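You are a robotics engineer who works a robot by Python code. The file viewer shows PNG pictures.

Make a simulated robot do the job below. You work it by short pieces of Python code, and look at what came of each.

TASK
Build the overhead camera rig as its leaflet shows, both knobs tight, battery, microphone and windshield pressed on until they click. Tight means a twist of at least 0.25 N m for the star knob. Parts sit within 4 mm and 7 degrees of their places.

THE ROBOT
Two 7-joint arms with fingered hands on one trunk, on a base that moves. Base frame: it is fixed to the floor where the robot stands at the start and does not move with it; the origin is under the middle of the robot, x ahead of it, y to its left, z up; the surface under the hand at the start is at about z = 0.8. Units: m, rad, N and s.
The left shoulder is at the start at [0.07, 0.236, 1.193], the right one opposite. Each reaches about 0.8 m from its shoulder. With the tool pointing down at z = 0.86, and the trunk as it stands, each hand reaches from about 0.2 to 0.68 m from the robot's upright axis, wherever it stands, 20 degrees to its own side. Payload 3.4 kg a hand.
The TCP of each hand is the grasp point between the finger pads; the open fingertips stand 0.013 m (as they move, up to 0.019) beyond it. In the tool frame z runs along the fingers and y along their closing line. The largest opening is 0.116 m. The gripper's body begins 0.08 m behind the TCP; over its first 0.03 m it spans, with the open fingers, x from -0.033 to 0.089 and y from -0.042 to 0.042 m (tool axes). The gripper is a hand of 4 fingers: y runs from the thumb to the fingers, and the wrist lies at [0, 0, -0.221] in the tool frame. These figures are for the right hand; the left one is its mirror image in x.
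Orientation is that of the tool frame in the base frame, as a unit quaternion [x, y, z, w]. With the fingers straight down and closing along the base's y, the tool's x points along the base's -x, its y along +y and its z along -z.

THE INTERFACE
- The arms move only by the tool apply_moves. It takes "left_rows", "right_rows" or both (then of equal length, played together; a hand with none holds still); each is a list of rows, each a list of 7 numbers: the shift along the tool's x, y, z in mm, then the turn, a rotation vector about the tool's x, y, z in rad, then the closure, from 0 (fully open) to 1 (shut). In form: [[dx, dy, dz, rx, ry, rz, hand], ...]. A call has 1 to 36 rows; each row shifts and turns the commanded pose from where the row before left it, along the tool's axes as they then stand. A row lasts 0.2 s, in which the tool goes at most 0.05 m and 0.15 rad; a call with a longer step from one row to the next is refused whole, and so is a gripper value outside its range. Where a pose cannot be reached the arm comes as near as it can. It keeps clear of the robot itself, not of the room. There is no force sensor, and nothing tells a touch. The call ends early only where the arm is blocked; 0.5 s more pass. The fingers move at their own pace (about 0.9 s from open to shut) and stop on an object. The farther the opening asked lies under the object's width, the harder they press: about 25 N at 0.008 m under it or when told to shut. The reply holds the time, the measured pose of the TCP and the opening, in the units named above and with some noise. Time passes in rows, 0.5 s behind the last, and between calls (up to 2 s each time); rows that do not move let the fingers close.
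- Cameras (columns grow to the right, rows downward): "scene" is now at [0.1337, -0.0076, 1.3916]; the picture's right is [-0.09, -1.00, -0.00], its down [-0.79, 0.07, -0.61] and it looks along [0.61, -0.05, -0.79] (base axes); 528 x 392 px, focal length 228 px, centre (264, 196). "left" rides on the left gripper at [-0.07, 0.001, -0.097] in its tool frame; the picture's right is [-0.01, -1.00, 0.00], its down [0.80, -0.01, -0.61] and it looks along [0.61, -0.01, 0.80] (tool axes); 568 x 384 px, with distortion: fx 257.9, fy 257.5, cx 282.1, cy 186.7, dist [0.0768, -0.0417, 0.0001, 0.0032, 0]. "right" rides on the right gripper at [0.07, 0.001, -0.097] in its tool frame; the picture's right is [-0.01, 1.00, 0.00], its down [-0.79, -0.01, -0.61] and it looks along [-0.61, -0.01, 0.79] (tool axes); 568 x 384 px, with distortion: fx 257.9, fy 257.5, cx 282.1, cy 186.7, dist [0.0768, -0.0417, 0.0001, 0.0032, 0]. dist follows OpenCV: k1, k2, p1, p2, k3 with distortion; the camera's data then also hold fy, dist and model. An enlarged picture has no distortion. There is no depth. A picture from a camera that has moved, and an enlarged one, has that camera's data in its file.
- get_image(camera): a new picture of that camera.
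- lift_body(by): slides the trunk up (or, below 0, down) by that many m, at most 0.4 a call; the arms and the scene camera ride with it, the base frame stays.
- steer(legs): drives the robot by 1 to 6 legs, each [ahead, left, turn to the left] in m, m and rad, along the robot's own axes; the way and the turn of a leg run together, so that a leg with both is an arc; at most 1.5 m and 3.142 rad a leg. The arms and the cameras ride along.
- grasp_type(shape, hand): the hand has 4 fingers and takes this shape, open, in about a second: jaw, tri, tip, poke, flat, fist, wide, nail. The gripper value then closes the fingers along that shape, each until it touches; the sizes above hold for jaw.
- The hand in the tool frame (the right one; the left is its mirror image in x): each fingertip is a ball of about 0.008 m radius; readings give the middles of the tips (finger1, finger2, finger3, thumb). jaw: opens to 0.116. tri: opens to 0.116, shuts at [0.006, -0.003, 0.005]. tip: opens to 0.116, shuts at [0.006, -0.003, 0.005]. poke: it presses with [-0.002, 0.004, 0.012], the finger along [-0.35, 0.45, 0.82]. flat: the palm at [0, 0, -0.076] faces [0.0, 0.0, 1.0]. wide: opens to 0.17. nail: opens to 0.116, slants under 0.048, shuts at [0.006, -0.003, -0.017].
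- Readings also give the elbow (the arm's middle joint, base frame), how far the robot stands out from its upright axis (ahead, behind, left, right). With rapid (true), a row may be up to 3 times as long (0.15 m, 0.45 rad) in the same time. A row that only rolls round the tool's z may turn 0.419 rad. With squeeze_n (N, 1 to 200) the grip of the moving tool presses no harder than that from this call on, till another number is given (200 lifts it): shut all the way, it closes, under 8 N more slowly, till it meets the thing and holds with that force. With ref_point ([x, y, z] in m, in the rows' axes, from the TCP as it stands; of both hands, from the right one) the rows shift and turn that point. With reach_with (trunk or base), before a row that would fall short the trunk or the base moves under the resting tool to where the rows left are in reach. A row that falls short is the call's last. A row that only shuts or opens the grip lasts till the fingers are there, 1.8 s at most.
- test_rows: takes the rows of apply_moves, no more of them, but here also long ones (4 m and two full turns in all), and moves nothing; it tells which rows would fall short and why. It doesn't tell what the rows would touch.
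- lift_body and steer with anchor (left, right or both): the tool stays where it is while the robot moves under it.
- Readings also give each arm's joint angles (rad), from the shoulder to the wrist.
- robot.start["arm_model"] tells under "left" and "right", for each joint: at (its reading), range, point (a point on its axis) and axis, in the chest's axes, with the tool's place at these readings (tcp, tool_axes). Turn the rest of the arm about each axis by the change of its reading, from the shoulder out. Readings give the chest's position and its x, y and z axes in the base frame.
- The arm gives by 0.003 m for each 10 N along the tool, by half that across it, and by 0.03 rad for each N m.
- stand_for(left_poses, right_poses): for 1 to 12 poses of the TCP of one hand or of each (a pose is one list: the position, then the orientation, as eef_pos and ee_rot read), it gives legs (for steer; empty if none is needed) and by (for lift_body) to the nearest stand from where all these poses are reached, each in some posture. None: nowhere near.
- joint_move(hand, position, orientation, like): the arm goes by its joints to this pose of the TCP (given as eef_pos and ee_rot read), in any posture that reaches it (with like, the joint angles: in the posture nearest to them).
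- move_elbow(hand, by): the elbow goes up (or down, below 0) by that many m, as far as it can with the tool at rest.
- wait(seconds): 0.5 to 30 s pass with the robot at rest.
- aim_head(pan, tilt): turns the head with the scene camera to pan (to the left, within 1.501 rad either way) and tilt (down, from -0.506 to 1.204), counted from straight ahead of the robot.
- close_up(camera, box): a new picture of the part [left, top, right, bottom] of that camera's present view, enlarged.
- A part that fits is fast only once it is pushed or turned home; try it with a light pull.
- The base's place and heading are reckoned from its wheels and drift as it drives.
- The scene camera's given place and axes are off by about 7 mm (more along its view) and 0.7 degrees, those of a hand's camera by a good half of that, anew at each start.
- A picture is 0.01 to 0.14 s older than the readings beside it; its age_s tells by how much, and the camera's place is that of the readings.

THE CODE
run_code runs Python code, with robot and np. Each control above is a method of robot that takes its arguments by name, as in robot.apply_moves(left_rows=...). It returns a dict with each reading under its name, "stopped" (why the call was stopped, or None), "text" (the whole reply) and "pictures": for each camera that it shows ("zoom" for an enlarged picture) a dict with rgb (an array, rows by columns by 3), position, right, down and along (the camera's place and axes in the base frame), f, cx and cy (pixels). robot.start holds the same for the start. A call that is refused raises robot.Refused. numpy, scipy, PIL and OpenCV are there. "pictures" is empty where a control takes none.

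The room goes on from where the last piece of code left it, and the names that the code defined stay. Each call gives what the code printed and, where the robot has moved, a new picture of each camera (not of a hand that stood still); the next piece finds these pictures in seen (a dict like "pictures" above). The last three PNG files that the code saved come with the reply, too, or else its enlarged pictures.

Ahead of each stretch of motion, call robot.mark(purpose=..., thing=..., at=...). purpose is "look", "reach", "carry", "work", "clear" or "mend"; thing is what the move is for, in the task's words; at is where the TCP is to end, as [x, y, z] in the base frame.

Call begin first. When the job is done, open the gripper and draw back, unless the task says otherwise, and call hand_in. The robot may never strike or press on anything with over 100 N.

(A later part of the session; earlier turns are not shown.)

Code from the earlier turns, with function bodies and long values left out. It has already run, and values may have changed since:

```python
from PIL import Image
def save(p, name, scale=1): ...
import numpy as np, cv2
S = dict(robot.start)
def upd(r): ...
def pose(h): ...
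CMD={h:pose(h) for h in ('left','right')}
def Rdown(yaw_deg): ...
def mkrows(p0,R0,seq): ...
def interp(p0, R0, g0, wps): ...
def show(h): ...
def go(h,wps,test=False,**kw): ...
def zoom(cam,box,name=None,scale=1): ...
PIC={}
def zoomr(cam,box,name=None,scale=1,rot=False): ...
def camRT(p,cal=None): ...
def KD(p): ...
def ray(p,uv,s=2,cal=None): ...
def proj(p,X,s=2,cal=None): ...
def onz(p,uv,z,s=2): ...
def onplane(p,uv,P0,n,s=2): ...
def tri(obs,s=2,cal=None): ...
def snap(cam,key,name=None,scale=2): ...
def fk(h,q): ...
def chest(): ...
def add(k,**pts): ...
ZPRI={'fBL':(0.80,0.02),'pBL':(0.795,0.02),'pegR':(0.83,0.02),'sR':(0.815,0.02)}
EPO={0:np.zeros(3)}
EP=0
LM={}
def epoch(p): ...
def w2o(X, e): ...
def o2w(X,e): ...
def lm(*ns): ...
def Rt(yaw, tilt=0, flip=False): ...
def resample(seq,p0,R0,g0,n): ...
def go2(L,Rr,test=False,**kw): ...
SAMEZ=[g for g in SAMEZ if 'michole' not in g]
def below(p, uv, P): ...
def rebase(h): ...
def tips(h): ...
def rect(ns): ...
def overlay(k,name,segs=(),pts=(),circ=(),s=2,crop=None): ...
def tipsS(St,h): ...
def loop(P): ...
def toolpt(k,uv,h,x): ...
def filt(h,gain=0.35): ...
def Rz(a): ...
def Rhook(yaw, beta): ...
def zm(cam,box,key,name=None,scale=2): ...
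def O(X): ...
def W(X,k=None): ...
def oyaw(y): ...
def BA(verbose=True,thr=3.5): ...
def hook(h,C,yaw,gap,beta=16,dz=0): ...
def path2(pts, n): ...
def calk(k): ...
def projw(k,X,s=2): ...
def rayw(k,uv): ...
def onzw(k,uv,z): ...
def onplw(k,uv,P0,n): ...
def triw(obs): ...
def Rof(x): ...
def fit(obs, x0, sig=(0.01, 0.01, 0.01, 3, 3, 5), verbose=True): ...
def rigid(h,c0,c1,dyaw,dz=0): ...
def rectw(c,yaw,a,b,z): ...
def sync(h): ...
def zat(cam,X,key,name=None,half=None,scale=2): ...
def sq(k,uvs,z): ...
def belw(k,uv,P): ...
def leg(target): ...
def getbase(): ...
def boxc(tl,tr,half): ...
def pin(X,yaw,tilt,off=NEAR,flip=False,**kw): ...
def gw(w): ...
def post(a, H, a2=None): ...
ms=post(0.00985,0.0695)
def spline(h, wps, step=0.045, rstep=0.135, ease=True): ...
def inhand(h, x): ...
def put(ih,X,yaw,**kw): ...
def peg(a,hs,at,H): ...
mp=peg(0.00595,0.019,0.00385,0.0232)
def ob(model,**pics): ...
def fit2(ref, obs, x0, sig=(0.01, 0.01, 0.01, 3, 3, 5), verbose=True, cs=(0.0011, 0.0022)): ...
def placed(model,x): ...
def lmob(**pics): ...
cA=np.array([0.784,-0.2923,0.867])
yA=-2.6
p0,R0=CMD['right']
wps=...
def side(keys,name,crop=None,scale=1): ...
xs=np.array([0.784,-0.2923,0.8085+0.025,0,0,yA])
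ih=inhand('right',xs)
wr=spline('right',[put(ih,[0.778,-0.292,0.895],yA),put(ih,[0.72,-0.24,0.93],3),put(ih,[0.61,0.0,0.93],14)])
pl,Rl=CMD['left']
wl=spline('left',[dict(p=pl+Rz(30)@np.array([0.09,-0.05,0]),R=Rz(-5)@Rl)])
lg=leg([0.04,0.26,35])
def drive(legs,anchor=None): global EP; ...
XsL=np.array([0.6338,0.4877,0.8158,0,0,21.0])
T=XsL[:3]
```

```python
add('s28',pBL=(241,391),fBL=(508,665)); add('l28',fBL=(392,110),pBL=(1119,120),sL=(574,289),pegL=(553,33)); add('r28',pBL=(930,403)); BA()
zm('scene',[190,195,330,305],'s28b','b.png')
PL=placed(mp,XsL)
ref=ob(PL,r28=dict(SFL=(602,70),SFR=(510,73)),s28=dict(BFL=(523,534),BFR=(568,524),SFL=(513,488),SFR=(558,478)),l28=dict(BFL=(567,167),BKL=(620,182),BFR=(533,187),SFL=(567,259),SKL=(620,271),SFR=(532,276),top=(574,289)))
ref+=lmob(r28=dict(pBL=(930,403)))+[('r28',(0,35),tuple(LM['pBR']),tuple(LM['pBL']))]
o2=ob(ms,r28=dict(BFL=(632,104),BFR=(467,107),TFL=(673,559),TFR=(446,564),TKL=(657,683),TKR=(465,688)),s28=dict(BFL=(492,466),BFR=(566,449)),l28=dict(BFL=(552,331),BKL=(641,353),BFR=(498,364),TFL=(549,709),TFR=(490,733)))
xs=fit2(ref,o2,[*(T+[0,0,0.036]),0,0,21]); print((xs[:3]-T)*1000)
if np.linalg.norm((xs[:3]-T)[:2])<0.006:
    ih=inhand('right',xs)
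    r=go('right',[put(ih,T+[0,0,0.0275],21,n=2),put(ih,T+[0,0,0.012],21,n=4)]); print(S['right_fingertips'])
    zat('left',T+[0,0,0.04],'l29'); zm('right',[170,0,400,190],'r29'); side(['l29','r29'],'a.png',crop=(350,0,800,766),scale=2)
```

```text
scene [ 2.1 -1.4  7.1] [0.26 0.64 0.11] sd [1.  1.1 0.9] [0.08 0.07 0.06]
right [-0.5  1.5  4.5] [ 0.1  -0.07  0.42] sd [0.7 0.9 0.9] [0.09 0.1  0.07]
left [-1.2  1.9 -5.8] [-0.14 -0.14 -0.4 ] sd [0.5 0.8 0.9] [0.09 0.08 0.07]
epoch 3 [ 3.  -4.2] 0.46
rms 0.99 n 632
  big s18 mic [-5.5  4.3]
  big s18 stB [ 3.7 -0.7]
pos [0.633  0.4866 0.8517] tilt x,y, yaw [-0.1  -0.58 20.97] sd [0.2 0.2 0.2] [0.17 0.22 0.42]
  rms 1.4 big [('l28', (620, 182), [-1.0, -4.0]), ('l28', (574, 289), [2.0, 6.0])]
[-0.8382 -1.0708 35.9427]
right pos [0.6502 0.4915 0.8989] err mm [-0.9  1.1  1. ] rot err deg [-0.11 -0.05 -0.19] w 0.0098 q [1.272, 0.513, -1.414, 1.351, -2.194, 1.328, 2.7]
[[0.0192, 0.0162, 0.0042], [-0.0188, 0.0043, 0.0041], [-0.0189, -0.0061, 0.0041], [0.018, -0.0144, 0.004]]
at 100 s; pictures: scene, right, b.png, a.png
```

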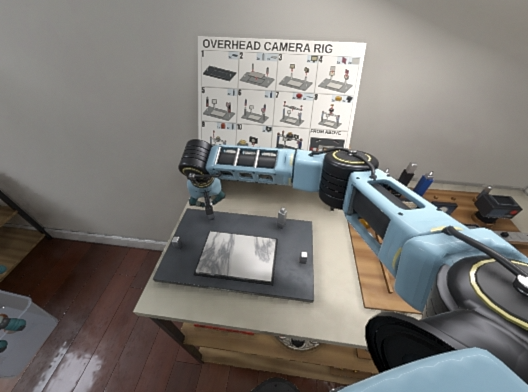

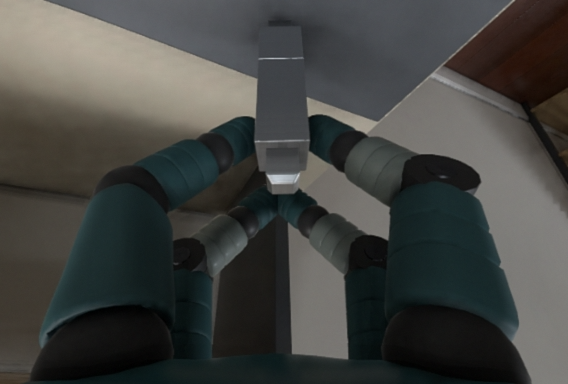

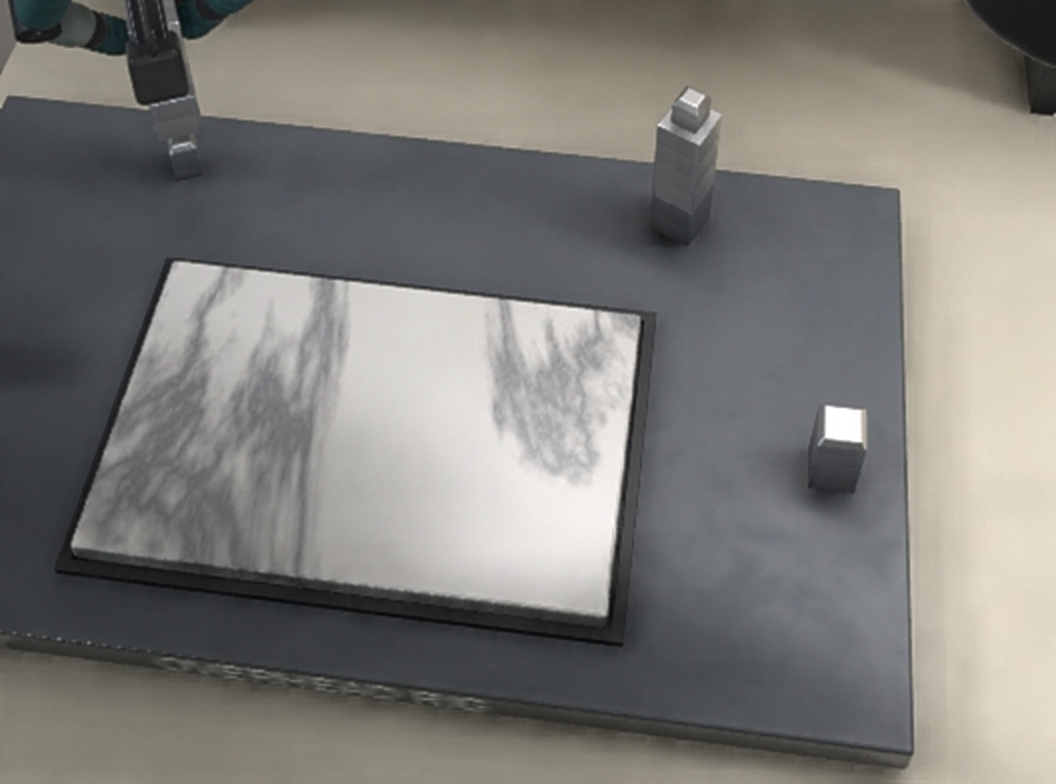

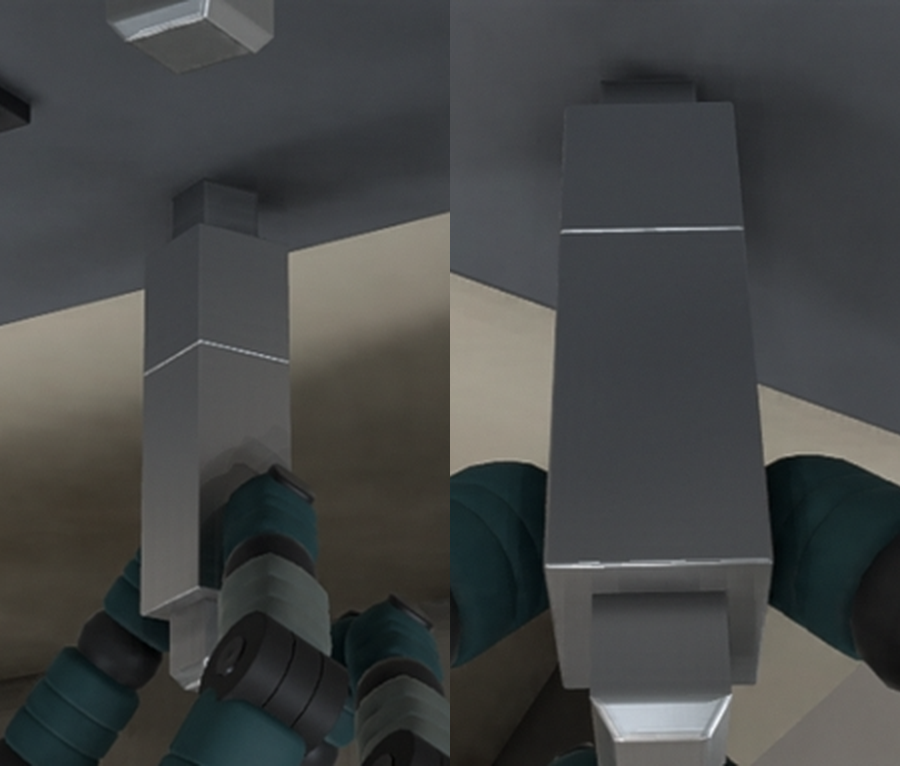

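```python
r=go('right',[put(ih,T+[0,0,-0.0012],21,n=3),dict(g=gw(0.036),gnow=True)])
add('s28b',fBL=(165,258),fBR=(656,313),fFR=(623,642),fFL=(55,570),pBR=(900,189),pFR=(913,753),pegR=(843,424),pBL=(7,97),topR=(692,98))
add('r7',LB_tbR=(587,281),LB_tbL=(833,273),LB_tfR=(584,236),LB_tfL=(843,228),LB_rbR=(580,108),LB_rbL=(822,99),LB_rtR=(585,198),LB_rtL=(849,188),LA_footr=(1034,64),LA_footl=(1101,61),LA_rbR=(965,93),LA_tbR=(984,267))
add('t1',LB_tbL=(534,481),LB_tbR=(772,456),LB_tfL=(540,519),LB_tfR=(780,496),LB_rbL=(548,654),LB_rbR=(784,629),LB_rtL=(545,551),LB_rtR=(790,529),LA_tbL=(142,521),LA_tbR=(388,496),LA_tfL=(144,559),LA_tfR=(392,535),LA_rbL=(164,695),LA_rbR=(407,669),LA_footl=(257,719),LA_footr=(326,714))
add('r1',LB_tbR=(496,304),LB_tbL=(714,306),LB_tfR=(497,268),LB_tfL=(723,270),LB_rbR=(486,141),LB_rbL=(698,145),LB_rtR=(499,235),LB_rtL=(727,237),LA_tbR=(843,309),LA_rbR=(818,149))
SAMEZ+=[['LB_tbR','LB_tbL','LA_tbR','LA_tbL'],['LB_tfR','LB_tfL','LA_tfR','LA_tfL'],['LB_rbR','LB_rbL','LA_rbR','LA_rbL'],['LB_rtR','LB_rtL']]
[g for g in SAMEZ if 'tFL' in g][0].extend(['LA_footl','LA_footr']); ZPRI['topR']=(0.8995,0.001)
BA()
cf=(LM['lampB_footl']+LM['lampB_footr'])/2; d=LM['LB_tfL']+LM['LB_rbL']-LM['LB_tfR']-LM['LB_rbR']; yLB=np.degrees(np.arctan2(-d[0],d[1])); print(cf,yLB)
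for n in ['lampB_footl','lampB_footr']+[k for k in LM if k.startswith('LB_')]: print(n,(Rz(-yLB)@(LM[n]-cf)*1000).round(1))
lm(*[k for k in LM if k.startswith('LA_')],'topR')
zat('left',T+[0,0,0.04],'l30','a.png')
```

```text
right pos [0.6515 0.4913 0.8836] err mm [ 0.4  0.9 -1.1] rot err deg [-0.11 -0.05 -0.19] w 0.037 q [1.251, 0.504, -1.421, 1.33, -2.208, 1.302, 2.7]
scene [ 2.3 -1.7  7. ] [0.24 0.63 0.12] sd [0.9 1.1 0.9] [0.08 0.07 0.06]
right [-0.5  1.6  4.5] [ 0.12 -0.09  0.4 ] sd [0.7 0.9 0.9] [0.09 0.1  0.07]
left [-1.2  1.9 -5.8] [-0.14 -0.13 -0.4 ] sd [0.5 0.8 0.9] [0.09 0.08 0.07]
epoch 3 [ 1.6 -3.2] 0.35
rms 0.98 n 726
  big s18 mic [-5.3  4.2]
  big s18 stB [ 3.7 -0.8]
[ 0.6907 -0.1373  0.8086] -2.7762943746194293
lampB_footl [ 0.2 10.3  0. ]
lampB_footr [ -0.2 -10.3  -0. ]
LB_tbR [ 22.3 -34.4  62.1]
LB_tbL [22.1 34.1 62. ]
LB_tfR [  8.4 -35.   59.3]
LB_tfL [ 8.4 34.5 59.3]
LB_rbR [ -2.3 -34.8  16.4]
LB_rbL [-2.3 34.7 16.4]
LB_rtR [ -2.5 -35.3  56.2]
LB_rtL [-2.5 34.4 56.3]
LA_footr [ 0.6953 -0.0373  0.8086] [0.8 0.7 1.3]
LA_footl [ 0.6966 -0.0174  0.8086] [0.8 0.7 1.3]
LA_rbR [ 0.6922 -0.062   0.8249] [0.9 0.6 1.4]
LA_tbR [ 0.7164 -0.063   0.8706] [1.  0.7 1.3]
LA_tbL [0.7189 0.0057 0.8706] [1.2 0.7 1.3]
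LA_tfL [0.7064 0.0065 0.8679] [1.3 0.7 1.4]
LA_tfR [ 0.7026 -0.0619  0.8679] [1.3 0.7 1.4]
LA_rbL [0.6955 0.0075 0.825 ] [1.1 0.7 1.4]
topR [0.6187 0.2636 0.8995] [1.6 0.9 1. ]
at 102 s; pictures: scene, right, a.png
```

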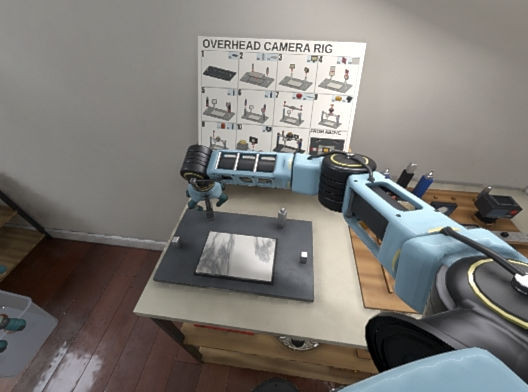

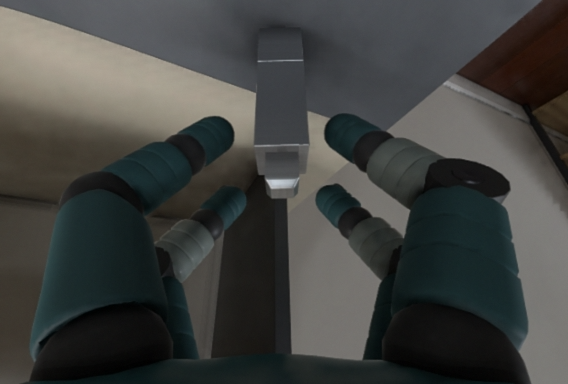

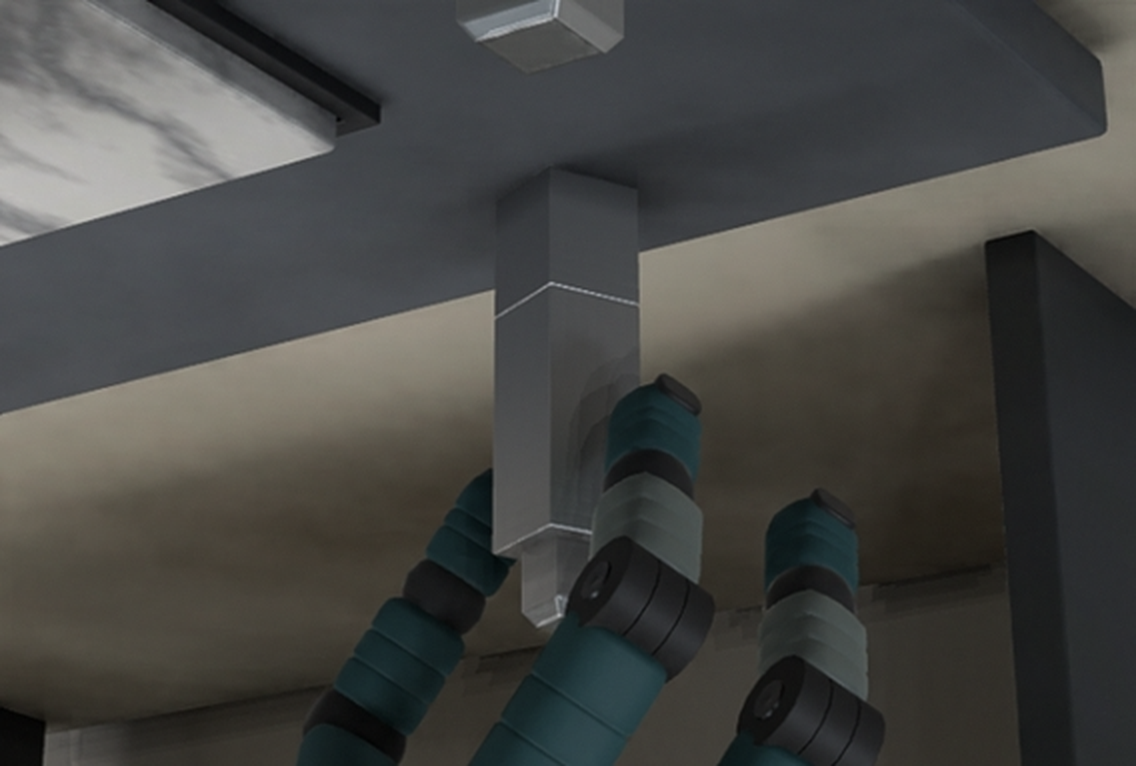

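```python
yLA=-2.9; fA=(LM['LA_footl']+LM['LA_footr'])/2; fB=(LM['lampB_footl']+LM['lampB_footr'])/2
gA=fA+Rz(yLA)@np.array([0.011,0,0.050]); print(gA)
robot.mark(purpose='reach',thing='LED lamp',at=list(pin(gA,yLA,24)['p']))
p0,R0=CMD['right']
wps=spline('right',[dict(p=p0+[0,0,0.04]),pin([0.59,0.41,0.95],21,24),pin([0.55,0.2,0.96],14,24),pin([0.61,0.0,0.94],0,24,g=gw(0.085)),pin(gA+[-0.012,0,0.035],yLA,24)])
go('right',wps,test=True)
r=go('right',wps); filt('right',0.4)
zm('right',[110,0,458,240],'r31','a.png')
```

```text
[ 0.7069 -0.0279  0.8586]
17 every row is in reach
right fingertips at the last pose, as now bent (base frame): [[0.694, -0.001, 0.892], [0.729, -0.004, 0.907], [0.726, -0.056, 0.907], [0.691, -0.055, 0.892]]
right pos [ 0.7073 -0.0309  0.9038] err mm [-1.1 -1.1 -1.5] rot err deg [ 0.15 -0.02 -0.23] w 0.0848 q [1.154, 1.861, -1.524, 1.754, -1.801, 0.857, 2.276]
at 106 s; pictures: scene, right, a.png
```

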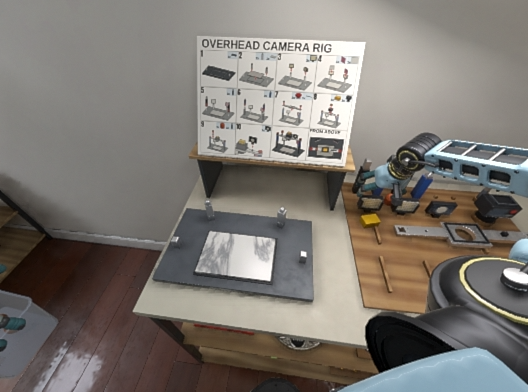

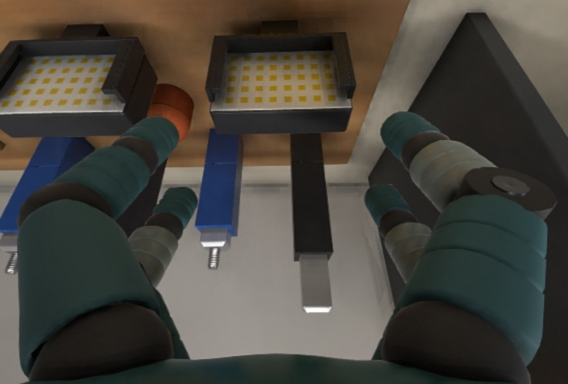

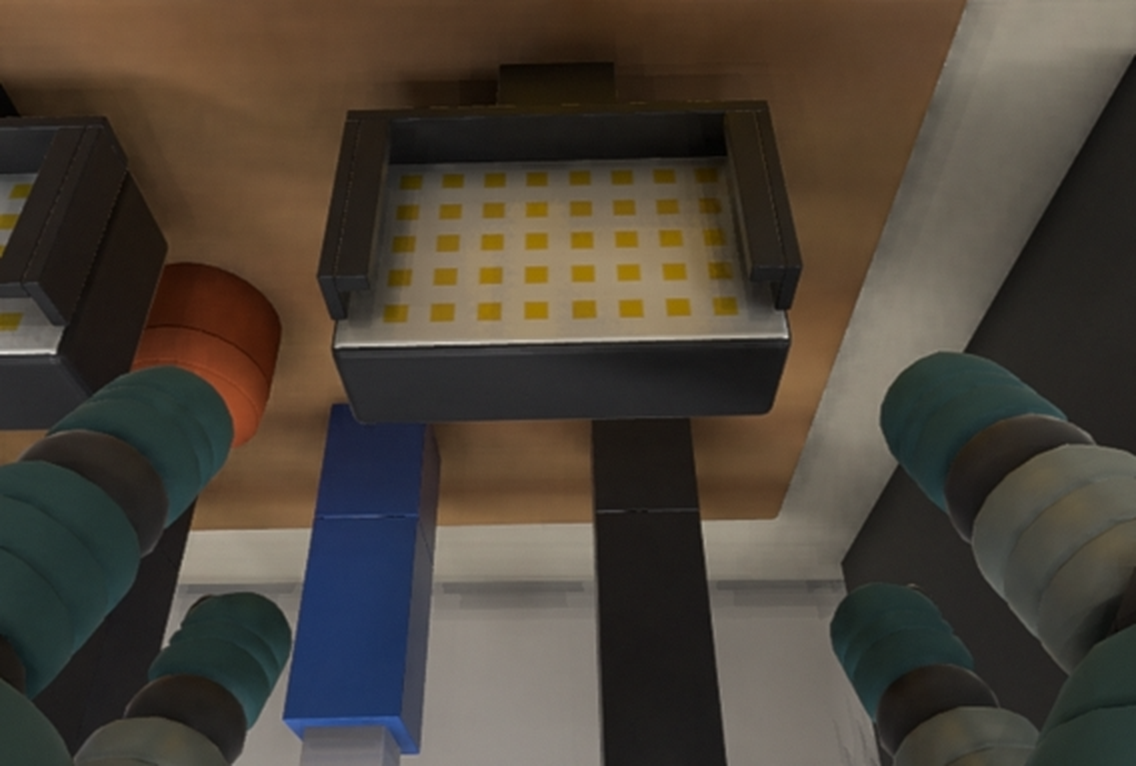

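```python
add('r31',LA_footl=(613,62),LA_footr=(500,65),LA_rbL=(767,101),LA_rbR=(348,111),LA_tfL=(790,340),LA_tfR=(333,349),LA_tbL=(770,413),LA_tbR=(357,422),LA_rtL=(802,265),LA_rtR=(317,277),LB_rbL=(106,117),blueA_tl=(405,715),blueA_tr=(284,719))
[g for g in SAMEZ if 'LB_rtR' in g][0].extend(['LA_rtL','LA_rtR'])
BA()
fA=(LM['LA_footl']+LM['LA_footr'])/2; d=LM['LA_tfL']+LM['LA_rbL']+LM['LA_tbL']-LM['LA_tfR']-LM['LA_rbR']-LM['LA_tbR']; yLA=np.degrees(np.arctan2(-d[0],d[1])); print(fA,yLA)
loc=lambda X:(Rz(-yLA)@(X-fA)*1000).round(1)
for n in [k for k in LM if k.startswith('LA_')]: print(n,loc(LM[n]))
zr=LM['LA_rtL'][2]
for n,uv in dict(lipinL=(752,267),lipinR=(369,277),lipbackL=(749,279),lipbackR=(372,288),wallinL=(772,281),wallinR=(349,291),faceL=(792,306),faceR=(329,318)).items(): print(n,loc(onzw('r31',uv,zr)))
gA=fA+Rz(yLA)@np.array([0.011,0,0.049])
r=go('right',[pin(gA,yLA,24,n=3),dict(g=1.0,gnow=True),dict(n=4)],squeeze_n=16); print(S['right_fingertips'])
zm('right',[130,0,440,210],'r32')
robot.mark(purpose='carry',thing='LED lamp',at=[0.64,0.49,0.945])
r=go('right',[pin(gA+[0,0,0.025],yLA,24,n=3)]); print(S['right_fingertips'])
zm('right',[130,0,440,210],'r33'); side(['r32','r33'],'a.png')
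```

```text
scene [ 2.6 -1.8  6.7] [0.23 0.61 0.12] sd [0.9 1.1 0.9] [0.08 0.07 0.06]
right [-0.4  1.5  4.4] [ 0.09 -0.1   0.41] sd [0.7 0.8 0.9] [0.09 0.09 0.07]
left [-1.2  1.9 -5.9] [-0.13 -0.14 -0.4 ] sd [0.5 0.8 0.9] [0.09 0.08 0.07]
epoch 3 [ 1.5 -2.2] 0.36
rms 0.98 n 752
  big s18 blueB_tl [-3.6 -1.8]
  big s18 mic [-5.1  4.2]
  big s18 stB [ 3.7 -0.8]
[ 0.6959 -0.0275  0.8086] -2.797596592050352
LA_footr [ -0. -10.   0.]
LA_footl [ 0. 10. -0.]
LA_rbR [ -2.2 -34.8  16.5]
LA_tbR [ 22.4 -34.3  61.9]
LA_tbL [22.2 34.2 61.9]
LA_tfL [ 7.9 34.6 60.1]
LA_tfR [  7.6 -34.5  60.1]
LA_rbL [-2.3 34.8 16.5]
LA_rtL [-2.7 34.6 56.3]
LA_rtR [ -2.5 -34.7  56.3]
lipinL [-2.6 27.5 56.3]
lipinR [ -2.3 -27.3  56.3]
lipbackL [-0.5 27.4 56.3]
lipbackR [ -0.3 -27.3  56.3]
wallinL [-0.  30.8 56.3]
wallinR [  0.1 -30.8  56.3]
faceL [ 4.8 34.8 56.3]
faceR [  5.1 -35.   56.3]
right pos [ 0.7216 -0.03    0.8676] err mm [ 1.2  1.1 -1.7] rot err deg [ 0.15 -0.02 -0.32] w 0.0444 q [1.11, 1.772, -1.576, 1.653, -1.817, 0.763, 2.29]
[[0.0187, 0.0437, 0.0042], [-0.019, 0.007, 0.005], [-0.019, -0.0081, 0.005], [0.0175, -0.0423, 0.0039]]
right pos [ 0.7205 -0.0298  0.8923] err mm [ 0.1  1.3 -2. ] rot err deg [ 0.15 -0.02 -0.32] w 0.04 q [1.129, 1.806, -1.524, 1.684, -1.794, 0.831, 2.264]
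[[0.0191, 0.0411, 0.0046], [-0.0188, 0.004, 0.0038], [-0.0189, -0.0051, 0.003], [0.0176, -0.0393, 0.0033]]
at 111 s; pictures: scene, right, a.png
```

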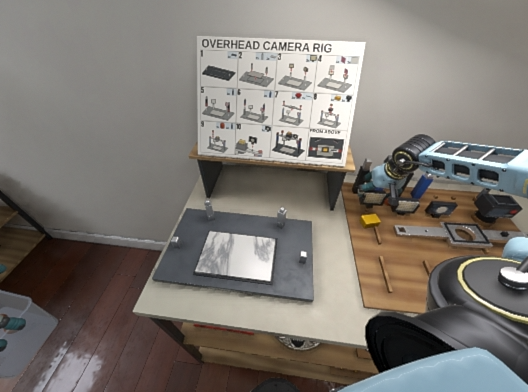

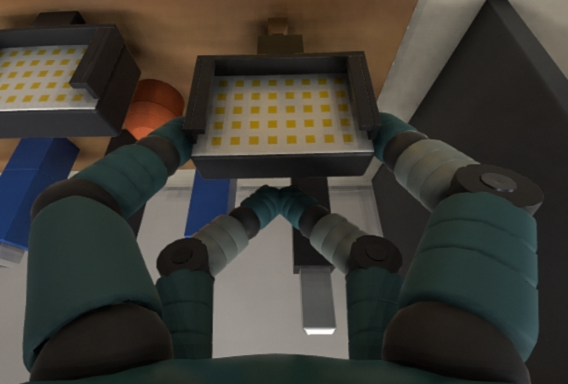

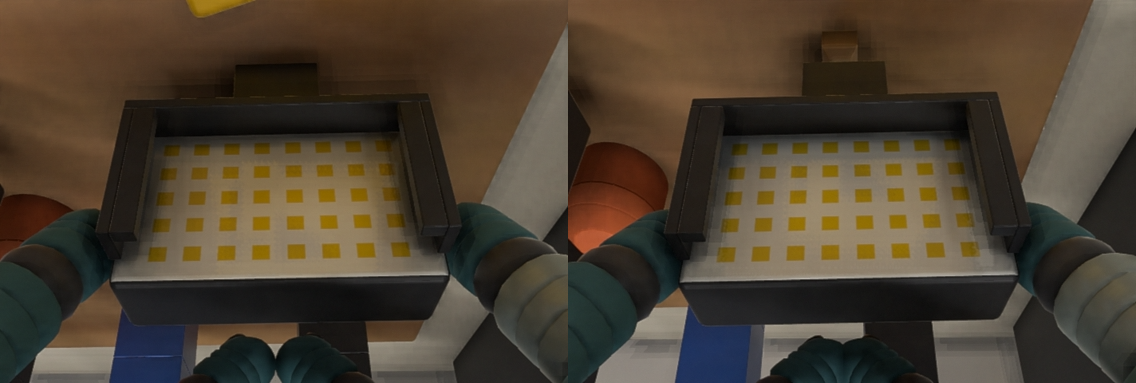

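```python
ml={'footL':(-.010,.010,0),'footR':(-.010,-.010,0),'footKL':(.010,.010,0),'footKR':(.010,-.010,0),
    'rbL':(-.0123,.0348,.0165),'rbR':(-.0123,-.0348,.0165),'rtL':(-.0126,.0347,.0563),'rtR':(-.0126,-.0347,.0563),
    'tfL':(-.0022,.0346,.0601),'tfR':(-.0022,-.0346,.0601),'tbL':(.0123,.0343,.0619),'tbR':(.0123,-.0343,.0619),'bbL':(.0123,.0345,.0165),'bbR':(.0123,-.0345,.0165)}
xs=np.r_[fA+Rz(yLA)@[0.010,0,0.0245],0,0,yLA]; ih=inhand('right',xs)
TL=XsL[:3]+[0,0,0.0697]
wps=spline('right',[put(ih,[0.69,-0.03,0.865],yLA),put(ih,[0.60,0.03,0.915],3),put(ih,[0.55,0.25,0.935],14),put(ih,[0.60,0.44,0.925],21),put(ih,TL+[0,0,0.026],21)])
r=go('right',wps)
zm('right',[150,0,420,190],'r34','a.png'); zat('scene',TL+[0,0,0.03],'s34','b.png'); zat('left',TL+[0,0,0.03],'l34','c.png')
```

```text
right pos [0.6506 0.4911 0.9733] err mm [ 0.1 -0.6  0.6] rot err deg [ 0.32 -0.12  0.15] w 0.0403 q [1.365, 0.529, -1.332, 1.415, -2.145, 1.477, 2.672]
at 116 s; pictures: scene, right, a.png, b.png, c.png
```

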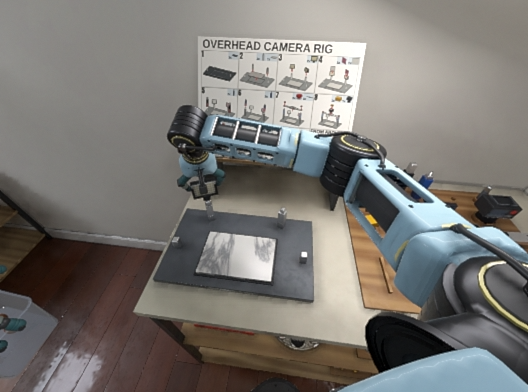

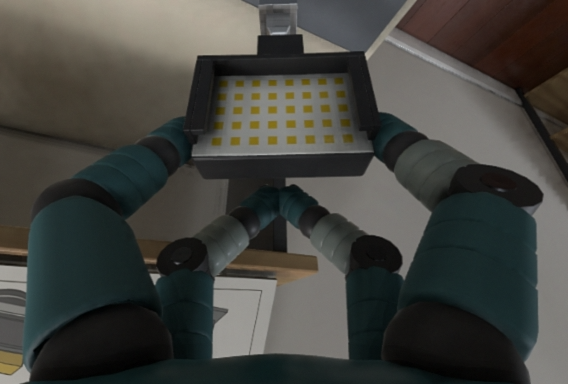

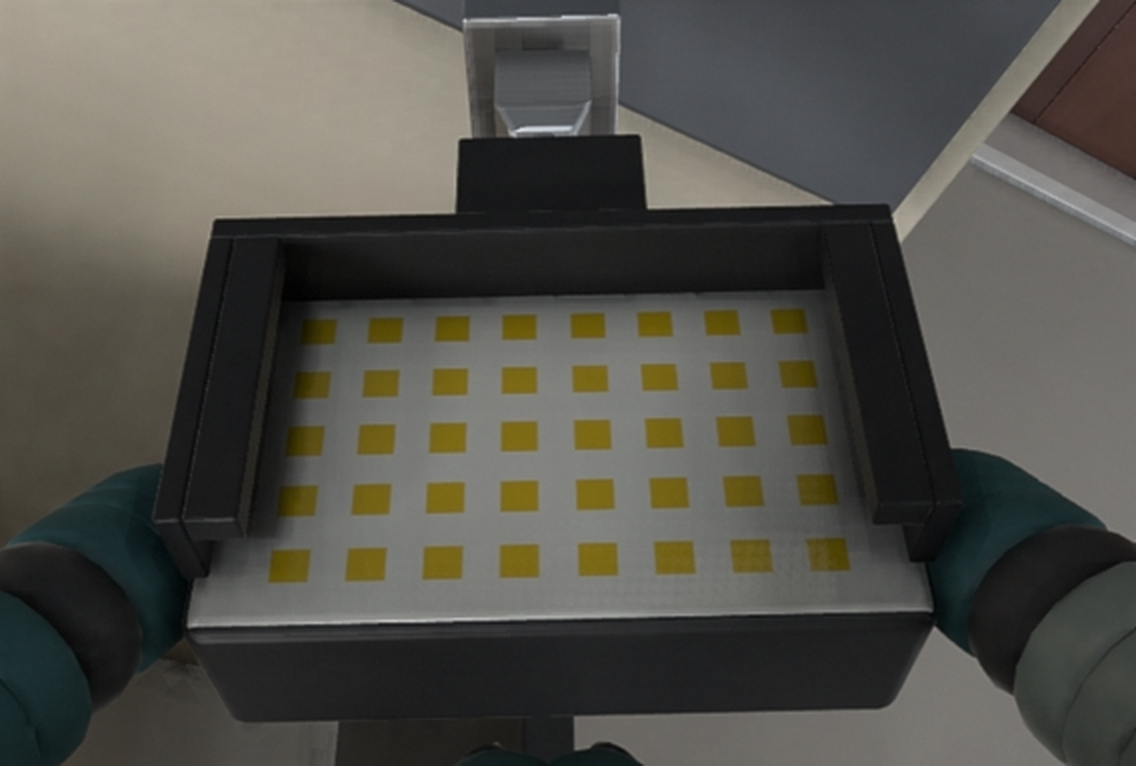

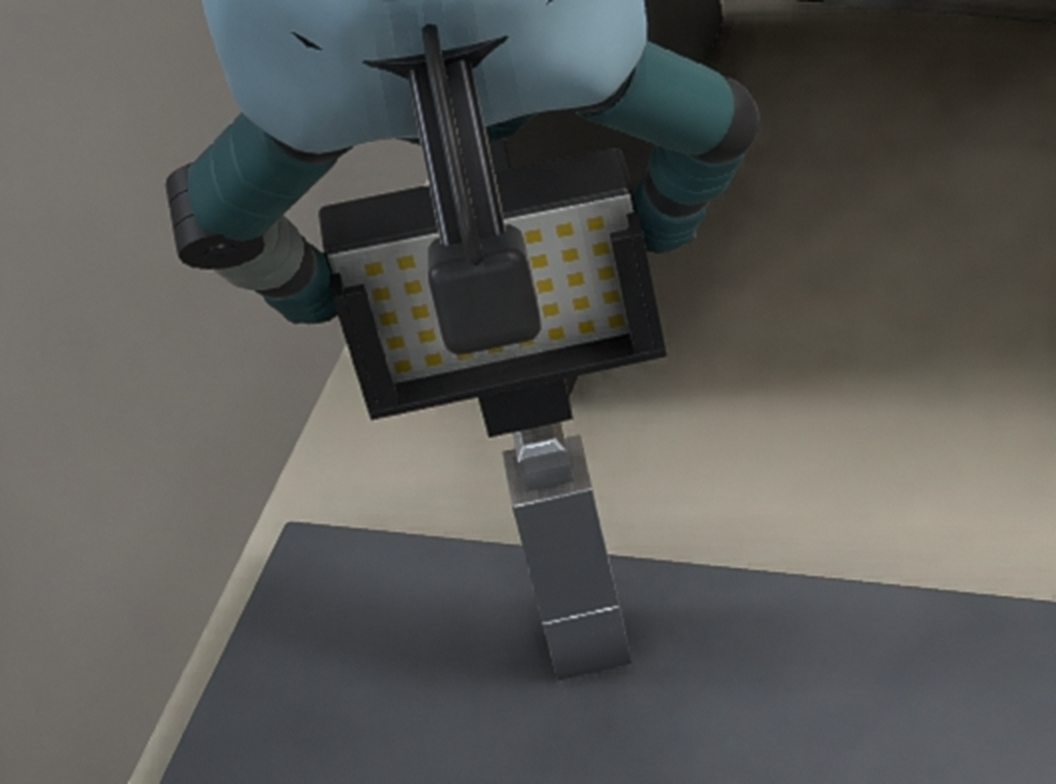

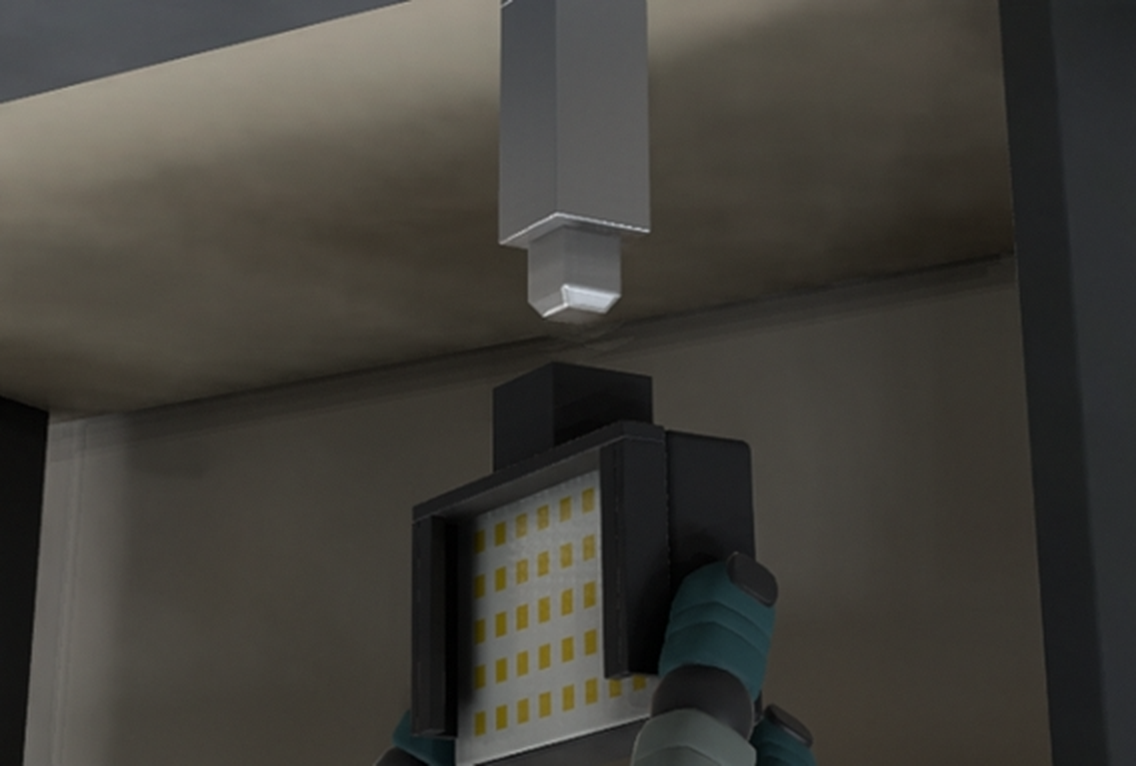

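```python
SL=placed(ms,XsL)
ref=ob(SL,r34=dict(TFL=(620,16),TFR=(463,20)),s34=dict(TFL=(513,505),TFR=(591,489),TKL=(503,452),TKR=(581,437)),l34=dict(TFL=(557,212),TKL=(650,232),TFR=(499,244)))
ref+=[('r34',(397,0),tuple(LM['pBR']),tuple(LM['pBL'])),('r34',(830,201),tuple(LM['pBR']),tuple(LM['pBL']))]
o2=ob(ml,r34=dict(footL=(639,135),footR=(459,139),rbL=(889,204),rbR=(214,219),rtL=(962,502),rtR=(153,520),tbL=(893,709),tbR=(238,722)),s34=dict(footL=(489,437),footR=(572,419),rbL=(372,419),rbR=(666,355),tbL=(319,207),tbR=(621,148)),l34=dict(footL=(554,361),footKL=(652,377),footR=(493,389),rbL=(625,420),rbR=(412,507),rtL=(622,677),rtR=(412,733),bbL=(750,442)))
xs=fit2(ref,o2,[*(TL+[0,0,0.026]),0,0,21]); print((xs[:3]-TL)*1000)
if np.linalg.norm((xs[:3]-TL)[:2])<0.005:
    ih=inhand('right',xs)
    r=go('right',[put(ih,TL+[0,0,0.018],21,n=2),put(ih,TL+[0,0,0.004],21,n=4)]); print(S['right_fingertips'])
    zat('left',TL+[0,0,0.02],'l35'); zm('right',[150,0,420,190],'r35'); side(['l35','r35'],'a.png')
```

```text
pos [0.6326 0.4883 0.9121] tilt x,y, yaw [-0.4   0.58 21.14] sd [0.2 0.1 0.2] [0.14 0.18 0.19]
  rms 1.7 big [('r34', (238, 722), [-5.0, -2.0]), ('l34', (412, 733), [-2.0, 4.0]), ('l34', (750, 442), [-4.0, -0.0])]
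[-1.1885  0.5556 26.6219]
right pos [0.6516 0.4926 0.9509] err mm [0.5 2.  0.6] rot err deg [-0.08 -0.02  0.16] w 0.0403 q [1.328, 0.534, -1.351, 1.419, -2.178, 1.436, 2.69]
[[0.0191, 0.0411, 0.0046], [-0.0188, 0.004, 0.0038], [-0.0189, -0.0051, 0.003], [0.0176, -0.0393, 0.0033]]
at 118 s; pictures: scene, right, a.png
```

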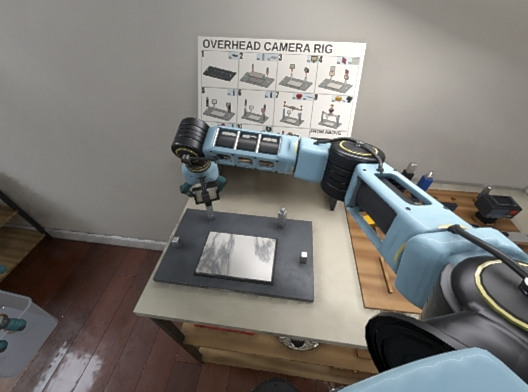

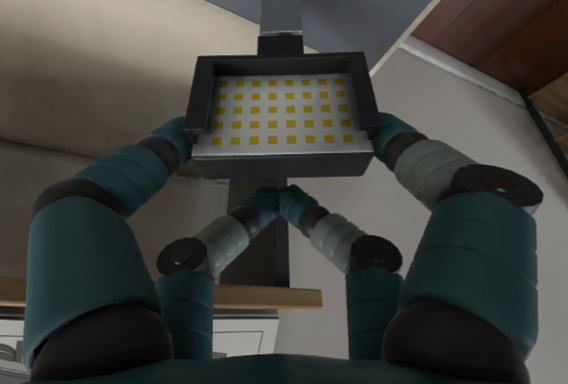

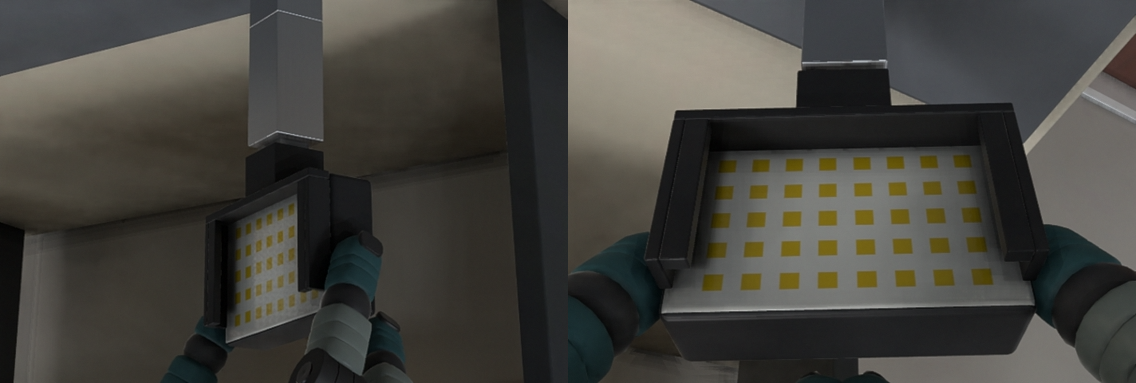

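```python
r=go('right',[put(ih,TL+[0,0,-0.0012],21,n=2),dict(g=gw(0.088),gnow=True)])
zat('left',TL+[0,0,0.02],'l36')
fB=(LM['lampB_footl']+LM['lampB_footr'])/2; yLB=-2.8
gB=fB+Rz(yLB)@np.array([0.011,0,0.049])
robot.mark(purpose='reach',thing='LED lamp',at=list(pin(gB,yLB+180,-5)['p']))
p0,R0=CMD['right']
wps=spline('right',[dict(p=p0+[0,0,0.035]),pin([0.585,0.43,0.99],35,20),pin([0.53,0.2,0.99],95,5),pin([0.62,-0.07,0.95],160,-4,g=gw(0.085)),pin(gB+[-0.006,0,0.04],yLB+180,-5)])
go('right',wps,test=True)
r=go('right',wps); filt('right',0.4)
zm('right',[110,0,458,240],'r36','a.png'); save(PIC['l36'],'b.png')
```

```text
right pos [0.6503 0.4908 0.9446] err mm [-0.8  0.2 -0.5] rot err deg [-0.08 -0.02  0.16] w 0.0872 q [1.319, 0.531, -1.354, 1.412, -2.185, 1.426, 2.69]
24 every row is in reach
right fingertips at the last pose, as now bent (base frame): [[0.69, -0.192, 0.895], [0.653, -0.188, 0.892], [0.658, -0.085, 0.892], [0.695, -0.087, 0.896]]
right pos [ 0.6739 -0.1396  0.8996] err mm [-0.4 -0.6 -0.8] rot err deg [ 0.24 -0.17  0.08] w 0.085 q [1.183, 1.826, -1.545, 1.319, -1.391, 1.168, -1.436]
at 126 s; pictures: scene, right, a.png, b.png
```

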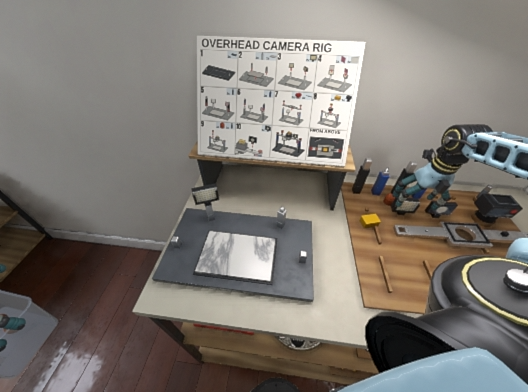

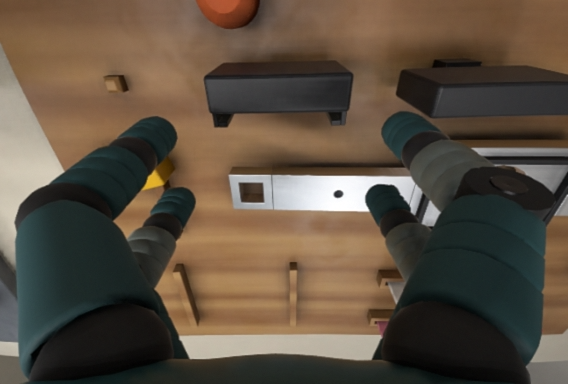

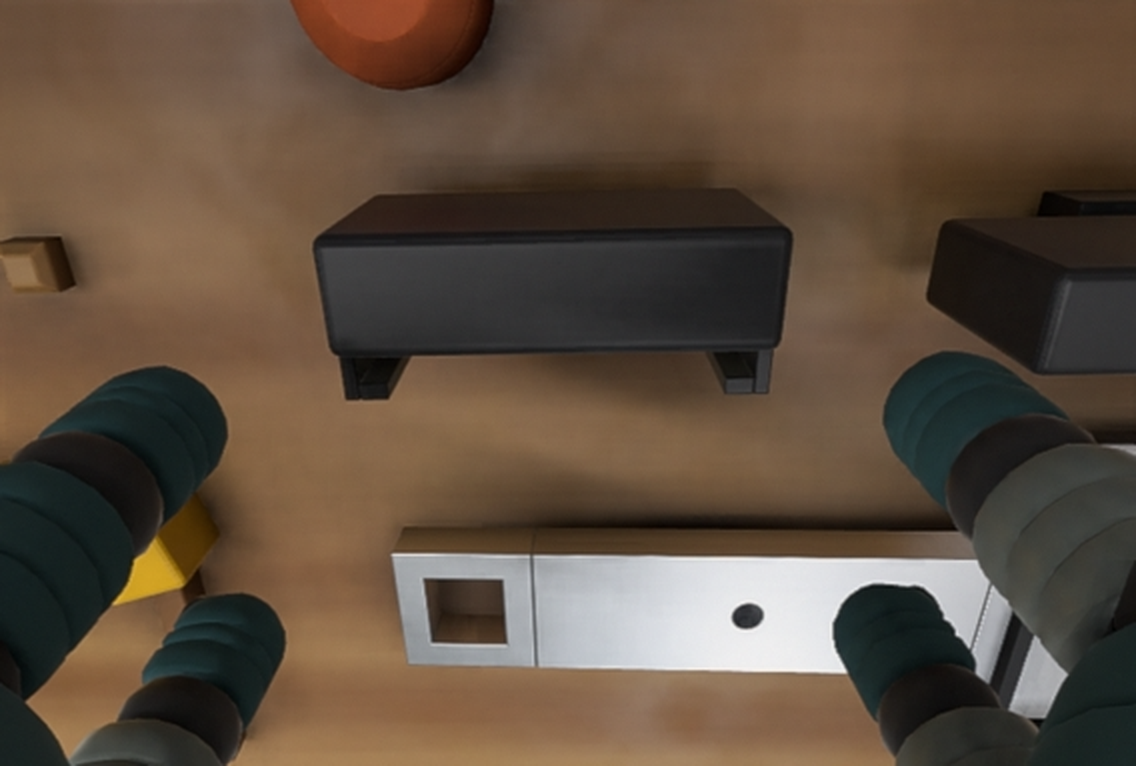

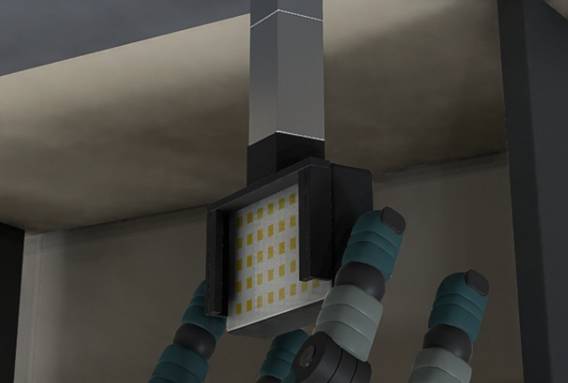

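```python
add('r36',michole=(748,615),bLB=(392,553),bLF=(409,664),LB_rtL=(346,400),LB_rtR=(769,393)); BA()
fB=(LM['lampB_footl']+LM['lampB_footr'])/2; print(fB,(Rz(-yLB)@(onzw('r36',(552,238),0.8706)-fB)*1000).round(1),(Rz(-yLB)@(onzw('r36',(555,351),0.8706)-fB)*1000).round(1))
gB=fB+Rz(yLB)@np.array([0.011,0,0.049])
r=go('right',[pin(gB,yLB+180,-5,n=3),dict(g=1.0,gnow=True),dict(n=5)],squeeze_n=16); print(S['right_fingertips'])
zm('right',[130,0,440,210],'r37')
robot.mark(purpose='carry',thing='LED lamp',at=[0.60,0.27,0.94])
r=go('right',[pin(gB+[0,0,0.025],yLB+180,-5,n=3)]); print(S['right_fingertips'])
zm('right',[130,0,440,210],'r38'); side(['r37','r38'],'a.png')
```

```text
scene [ 2.1 -2.3  6.6] [0.25 0.6  0.1 ] sd [0.9 1.1 0.9] [0.08 0.07 0.05]
right [0.9 2.2 3.7] [ 0.09 -0.11  0.4 ] sd [0.4 0.8 0.7] [0.09 0.09 0.07]
left [-1.4  2.4 -6.7] [-0.15 -0.11 -0.41] sd [0.5 0.7 0.8] [0.09 0.08 0.07]
epoch 3 [ 1.5 -3. ] 0.32
rms 0.98 n 762
  big s18 blueB_tl [-3.6 -1.7]
  big s18 mic [-5.   4.1]
  big s18 stB [ 3.7 -0.8]
  big t1 blueA_tl [-0.3  3.5]
[ 0.6903 -0.1367  0.8099] [22.  -0.3 60.7] [ 5.7 -0.4 60.7]
right pos [ 0.6807 -0.1359  0.8616] err mm [ 0.6  1.2 -0.2] rot err deg [-0.21 -0.04  0.02] w 0.0517 q [1.141, 1.745, -1.618, 1.246, -1.347, 1.065, -1.452]
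[[0.0195, 0.0447, 0.0048], [-0.0194, 0.0198, 0.0049], [-0.019, -0.0197, 0.0044], [0.0182, -0.0398, 0.0037]]
right pos [ 0.6801 -0.1366  0.885 ] err mm [ 0.   0.5 -1.8] rot err deg [-0.21 -0.04  0.02] w 0.0342 q [1.154, 1.784, -1.555, 1.281, -1.381, 1.134, -1.44]
[[0.0194, 0.038, 0.0053], [-0.0191, 0.0062, 0.0056], [-0.0191, -0.0072, 0.005], [0.018, -0.0344, 0.0056]]
at 131 s; pictures: scene, right, a.png
```

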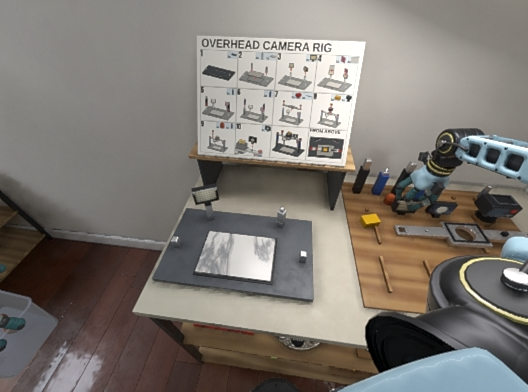

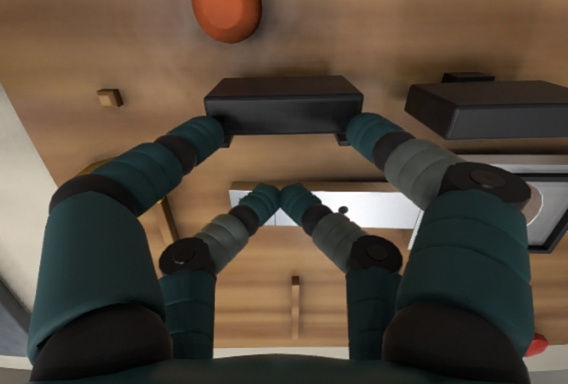

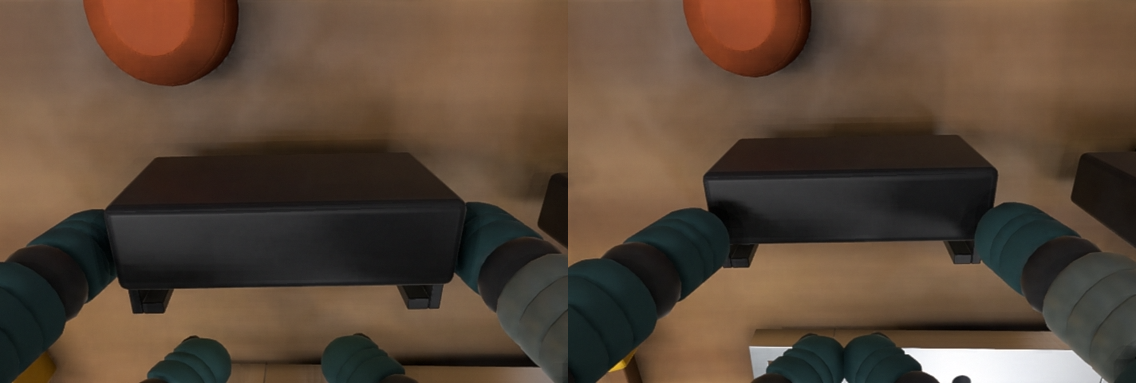

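```python
def grip(h='right',force=16,first=6,tries=6):
    r=go(h,[dict(g=1.0,gnow=True),dict(n=first)],squeeze_n=force); prev=np.array(S[h+'_fingertips'])
    for i in range(tries):
        r=upd(robot.wait(seconds=0.5)); cur=np.array(S[h+'_fingertips'])
        if np.abs(cur[:,1]-prev[:,1]).max()<0.0012: break
        prev=cur
    print('grip after',i+1,cur.tolist())
robot.mark(purpose='mend',thing='LED lamp',at=list(pin(gB,yLB+180,-5)['p']))
r=go('right',[dict(p=CMD['right'][0]+[0,0,0.004],g=gw(0.084),gnow=True,n=3)])
zm('right',[130,0,440,210],'r39','a.png')
```

```text
right pos [ 0.6797 -0.1358  0.8898] err mm [-0.4  1.3 -1. ] rot err deg [-0.21 -0.04  0.02] w 0.0838 q [1.155, 1.791, -1.545, 1.288, -1.384, 1.145, -1.435]
at 132 s; pictures: scene, right, a.png
```

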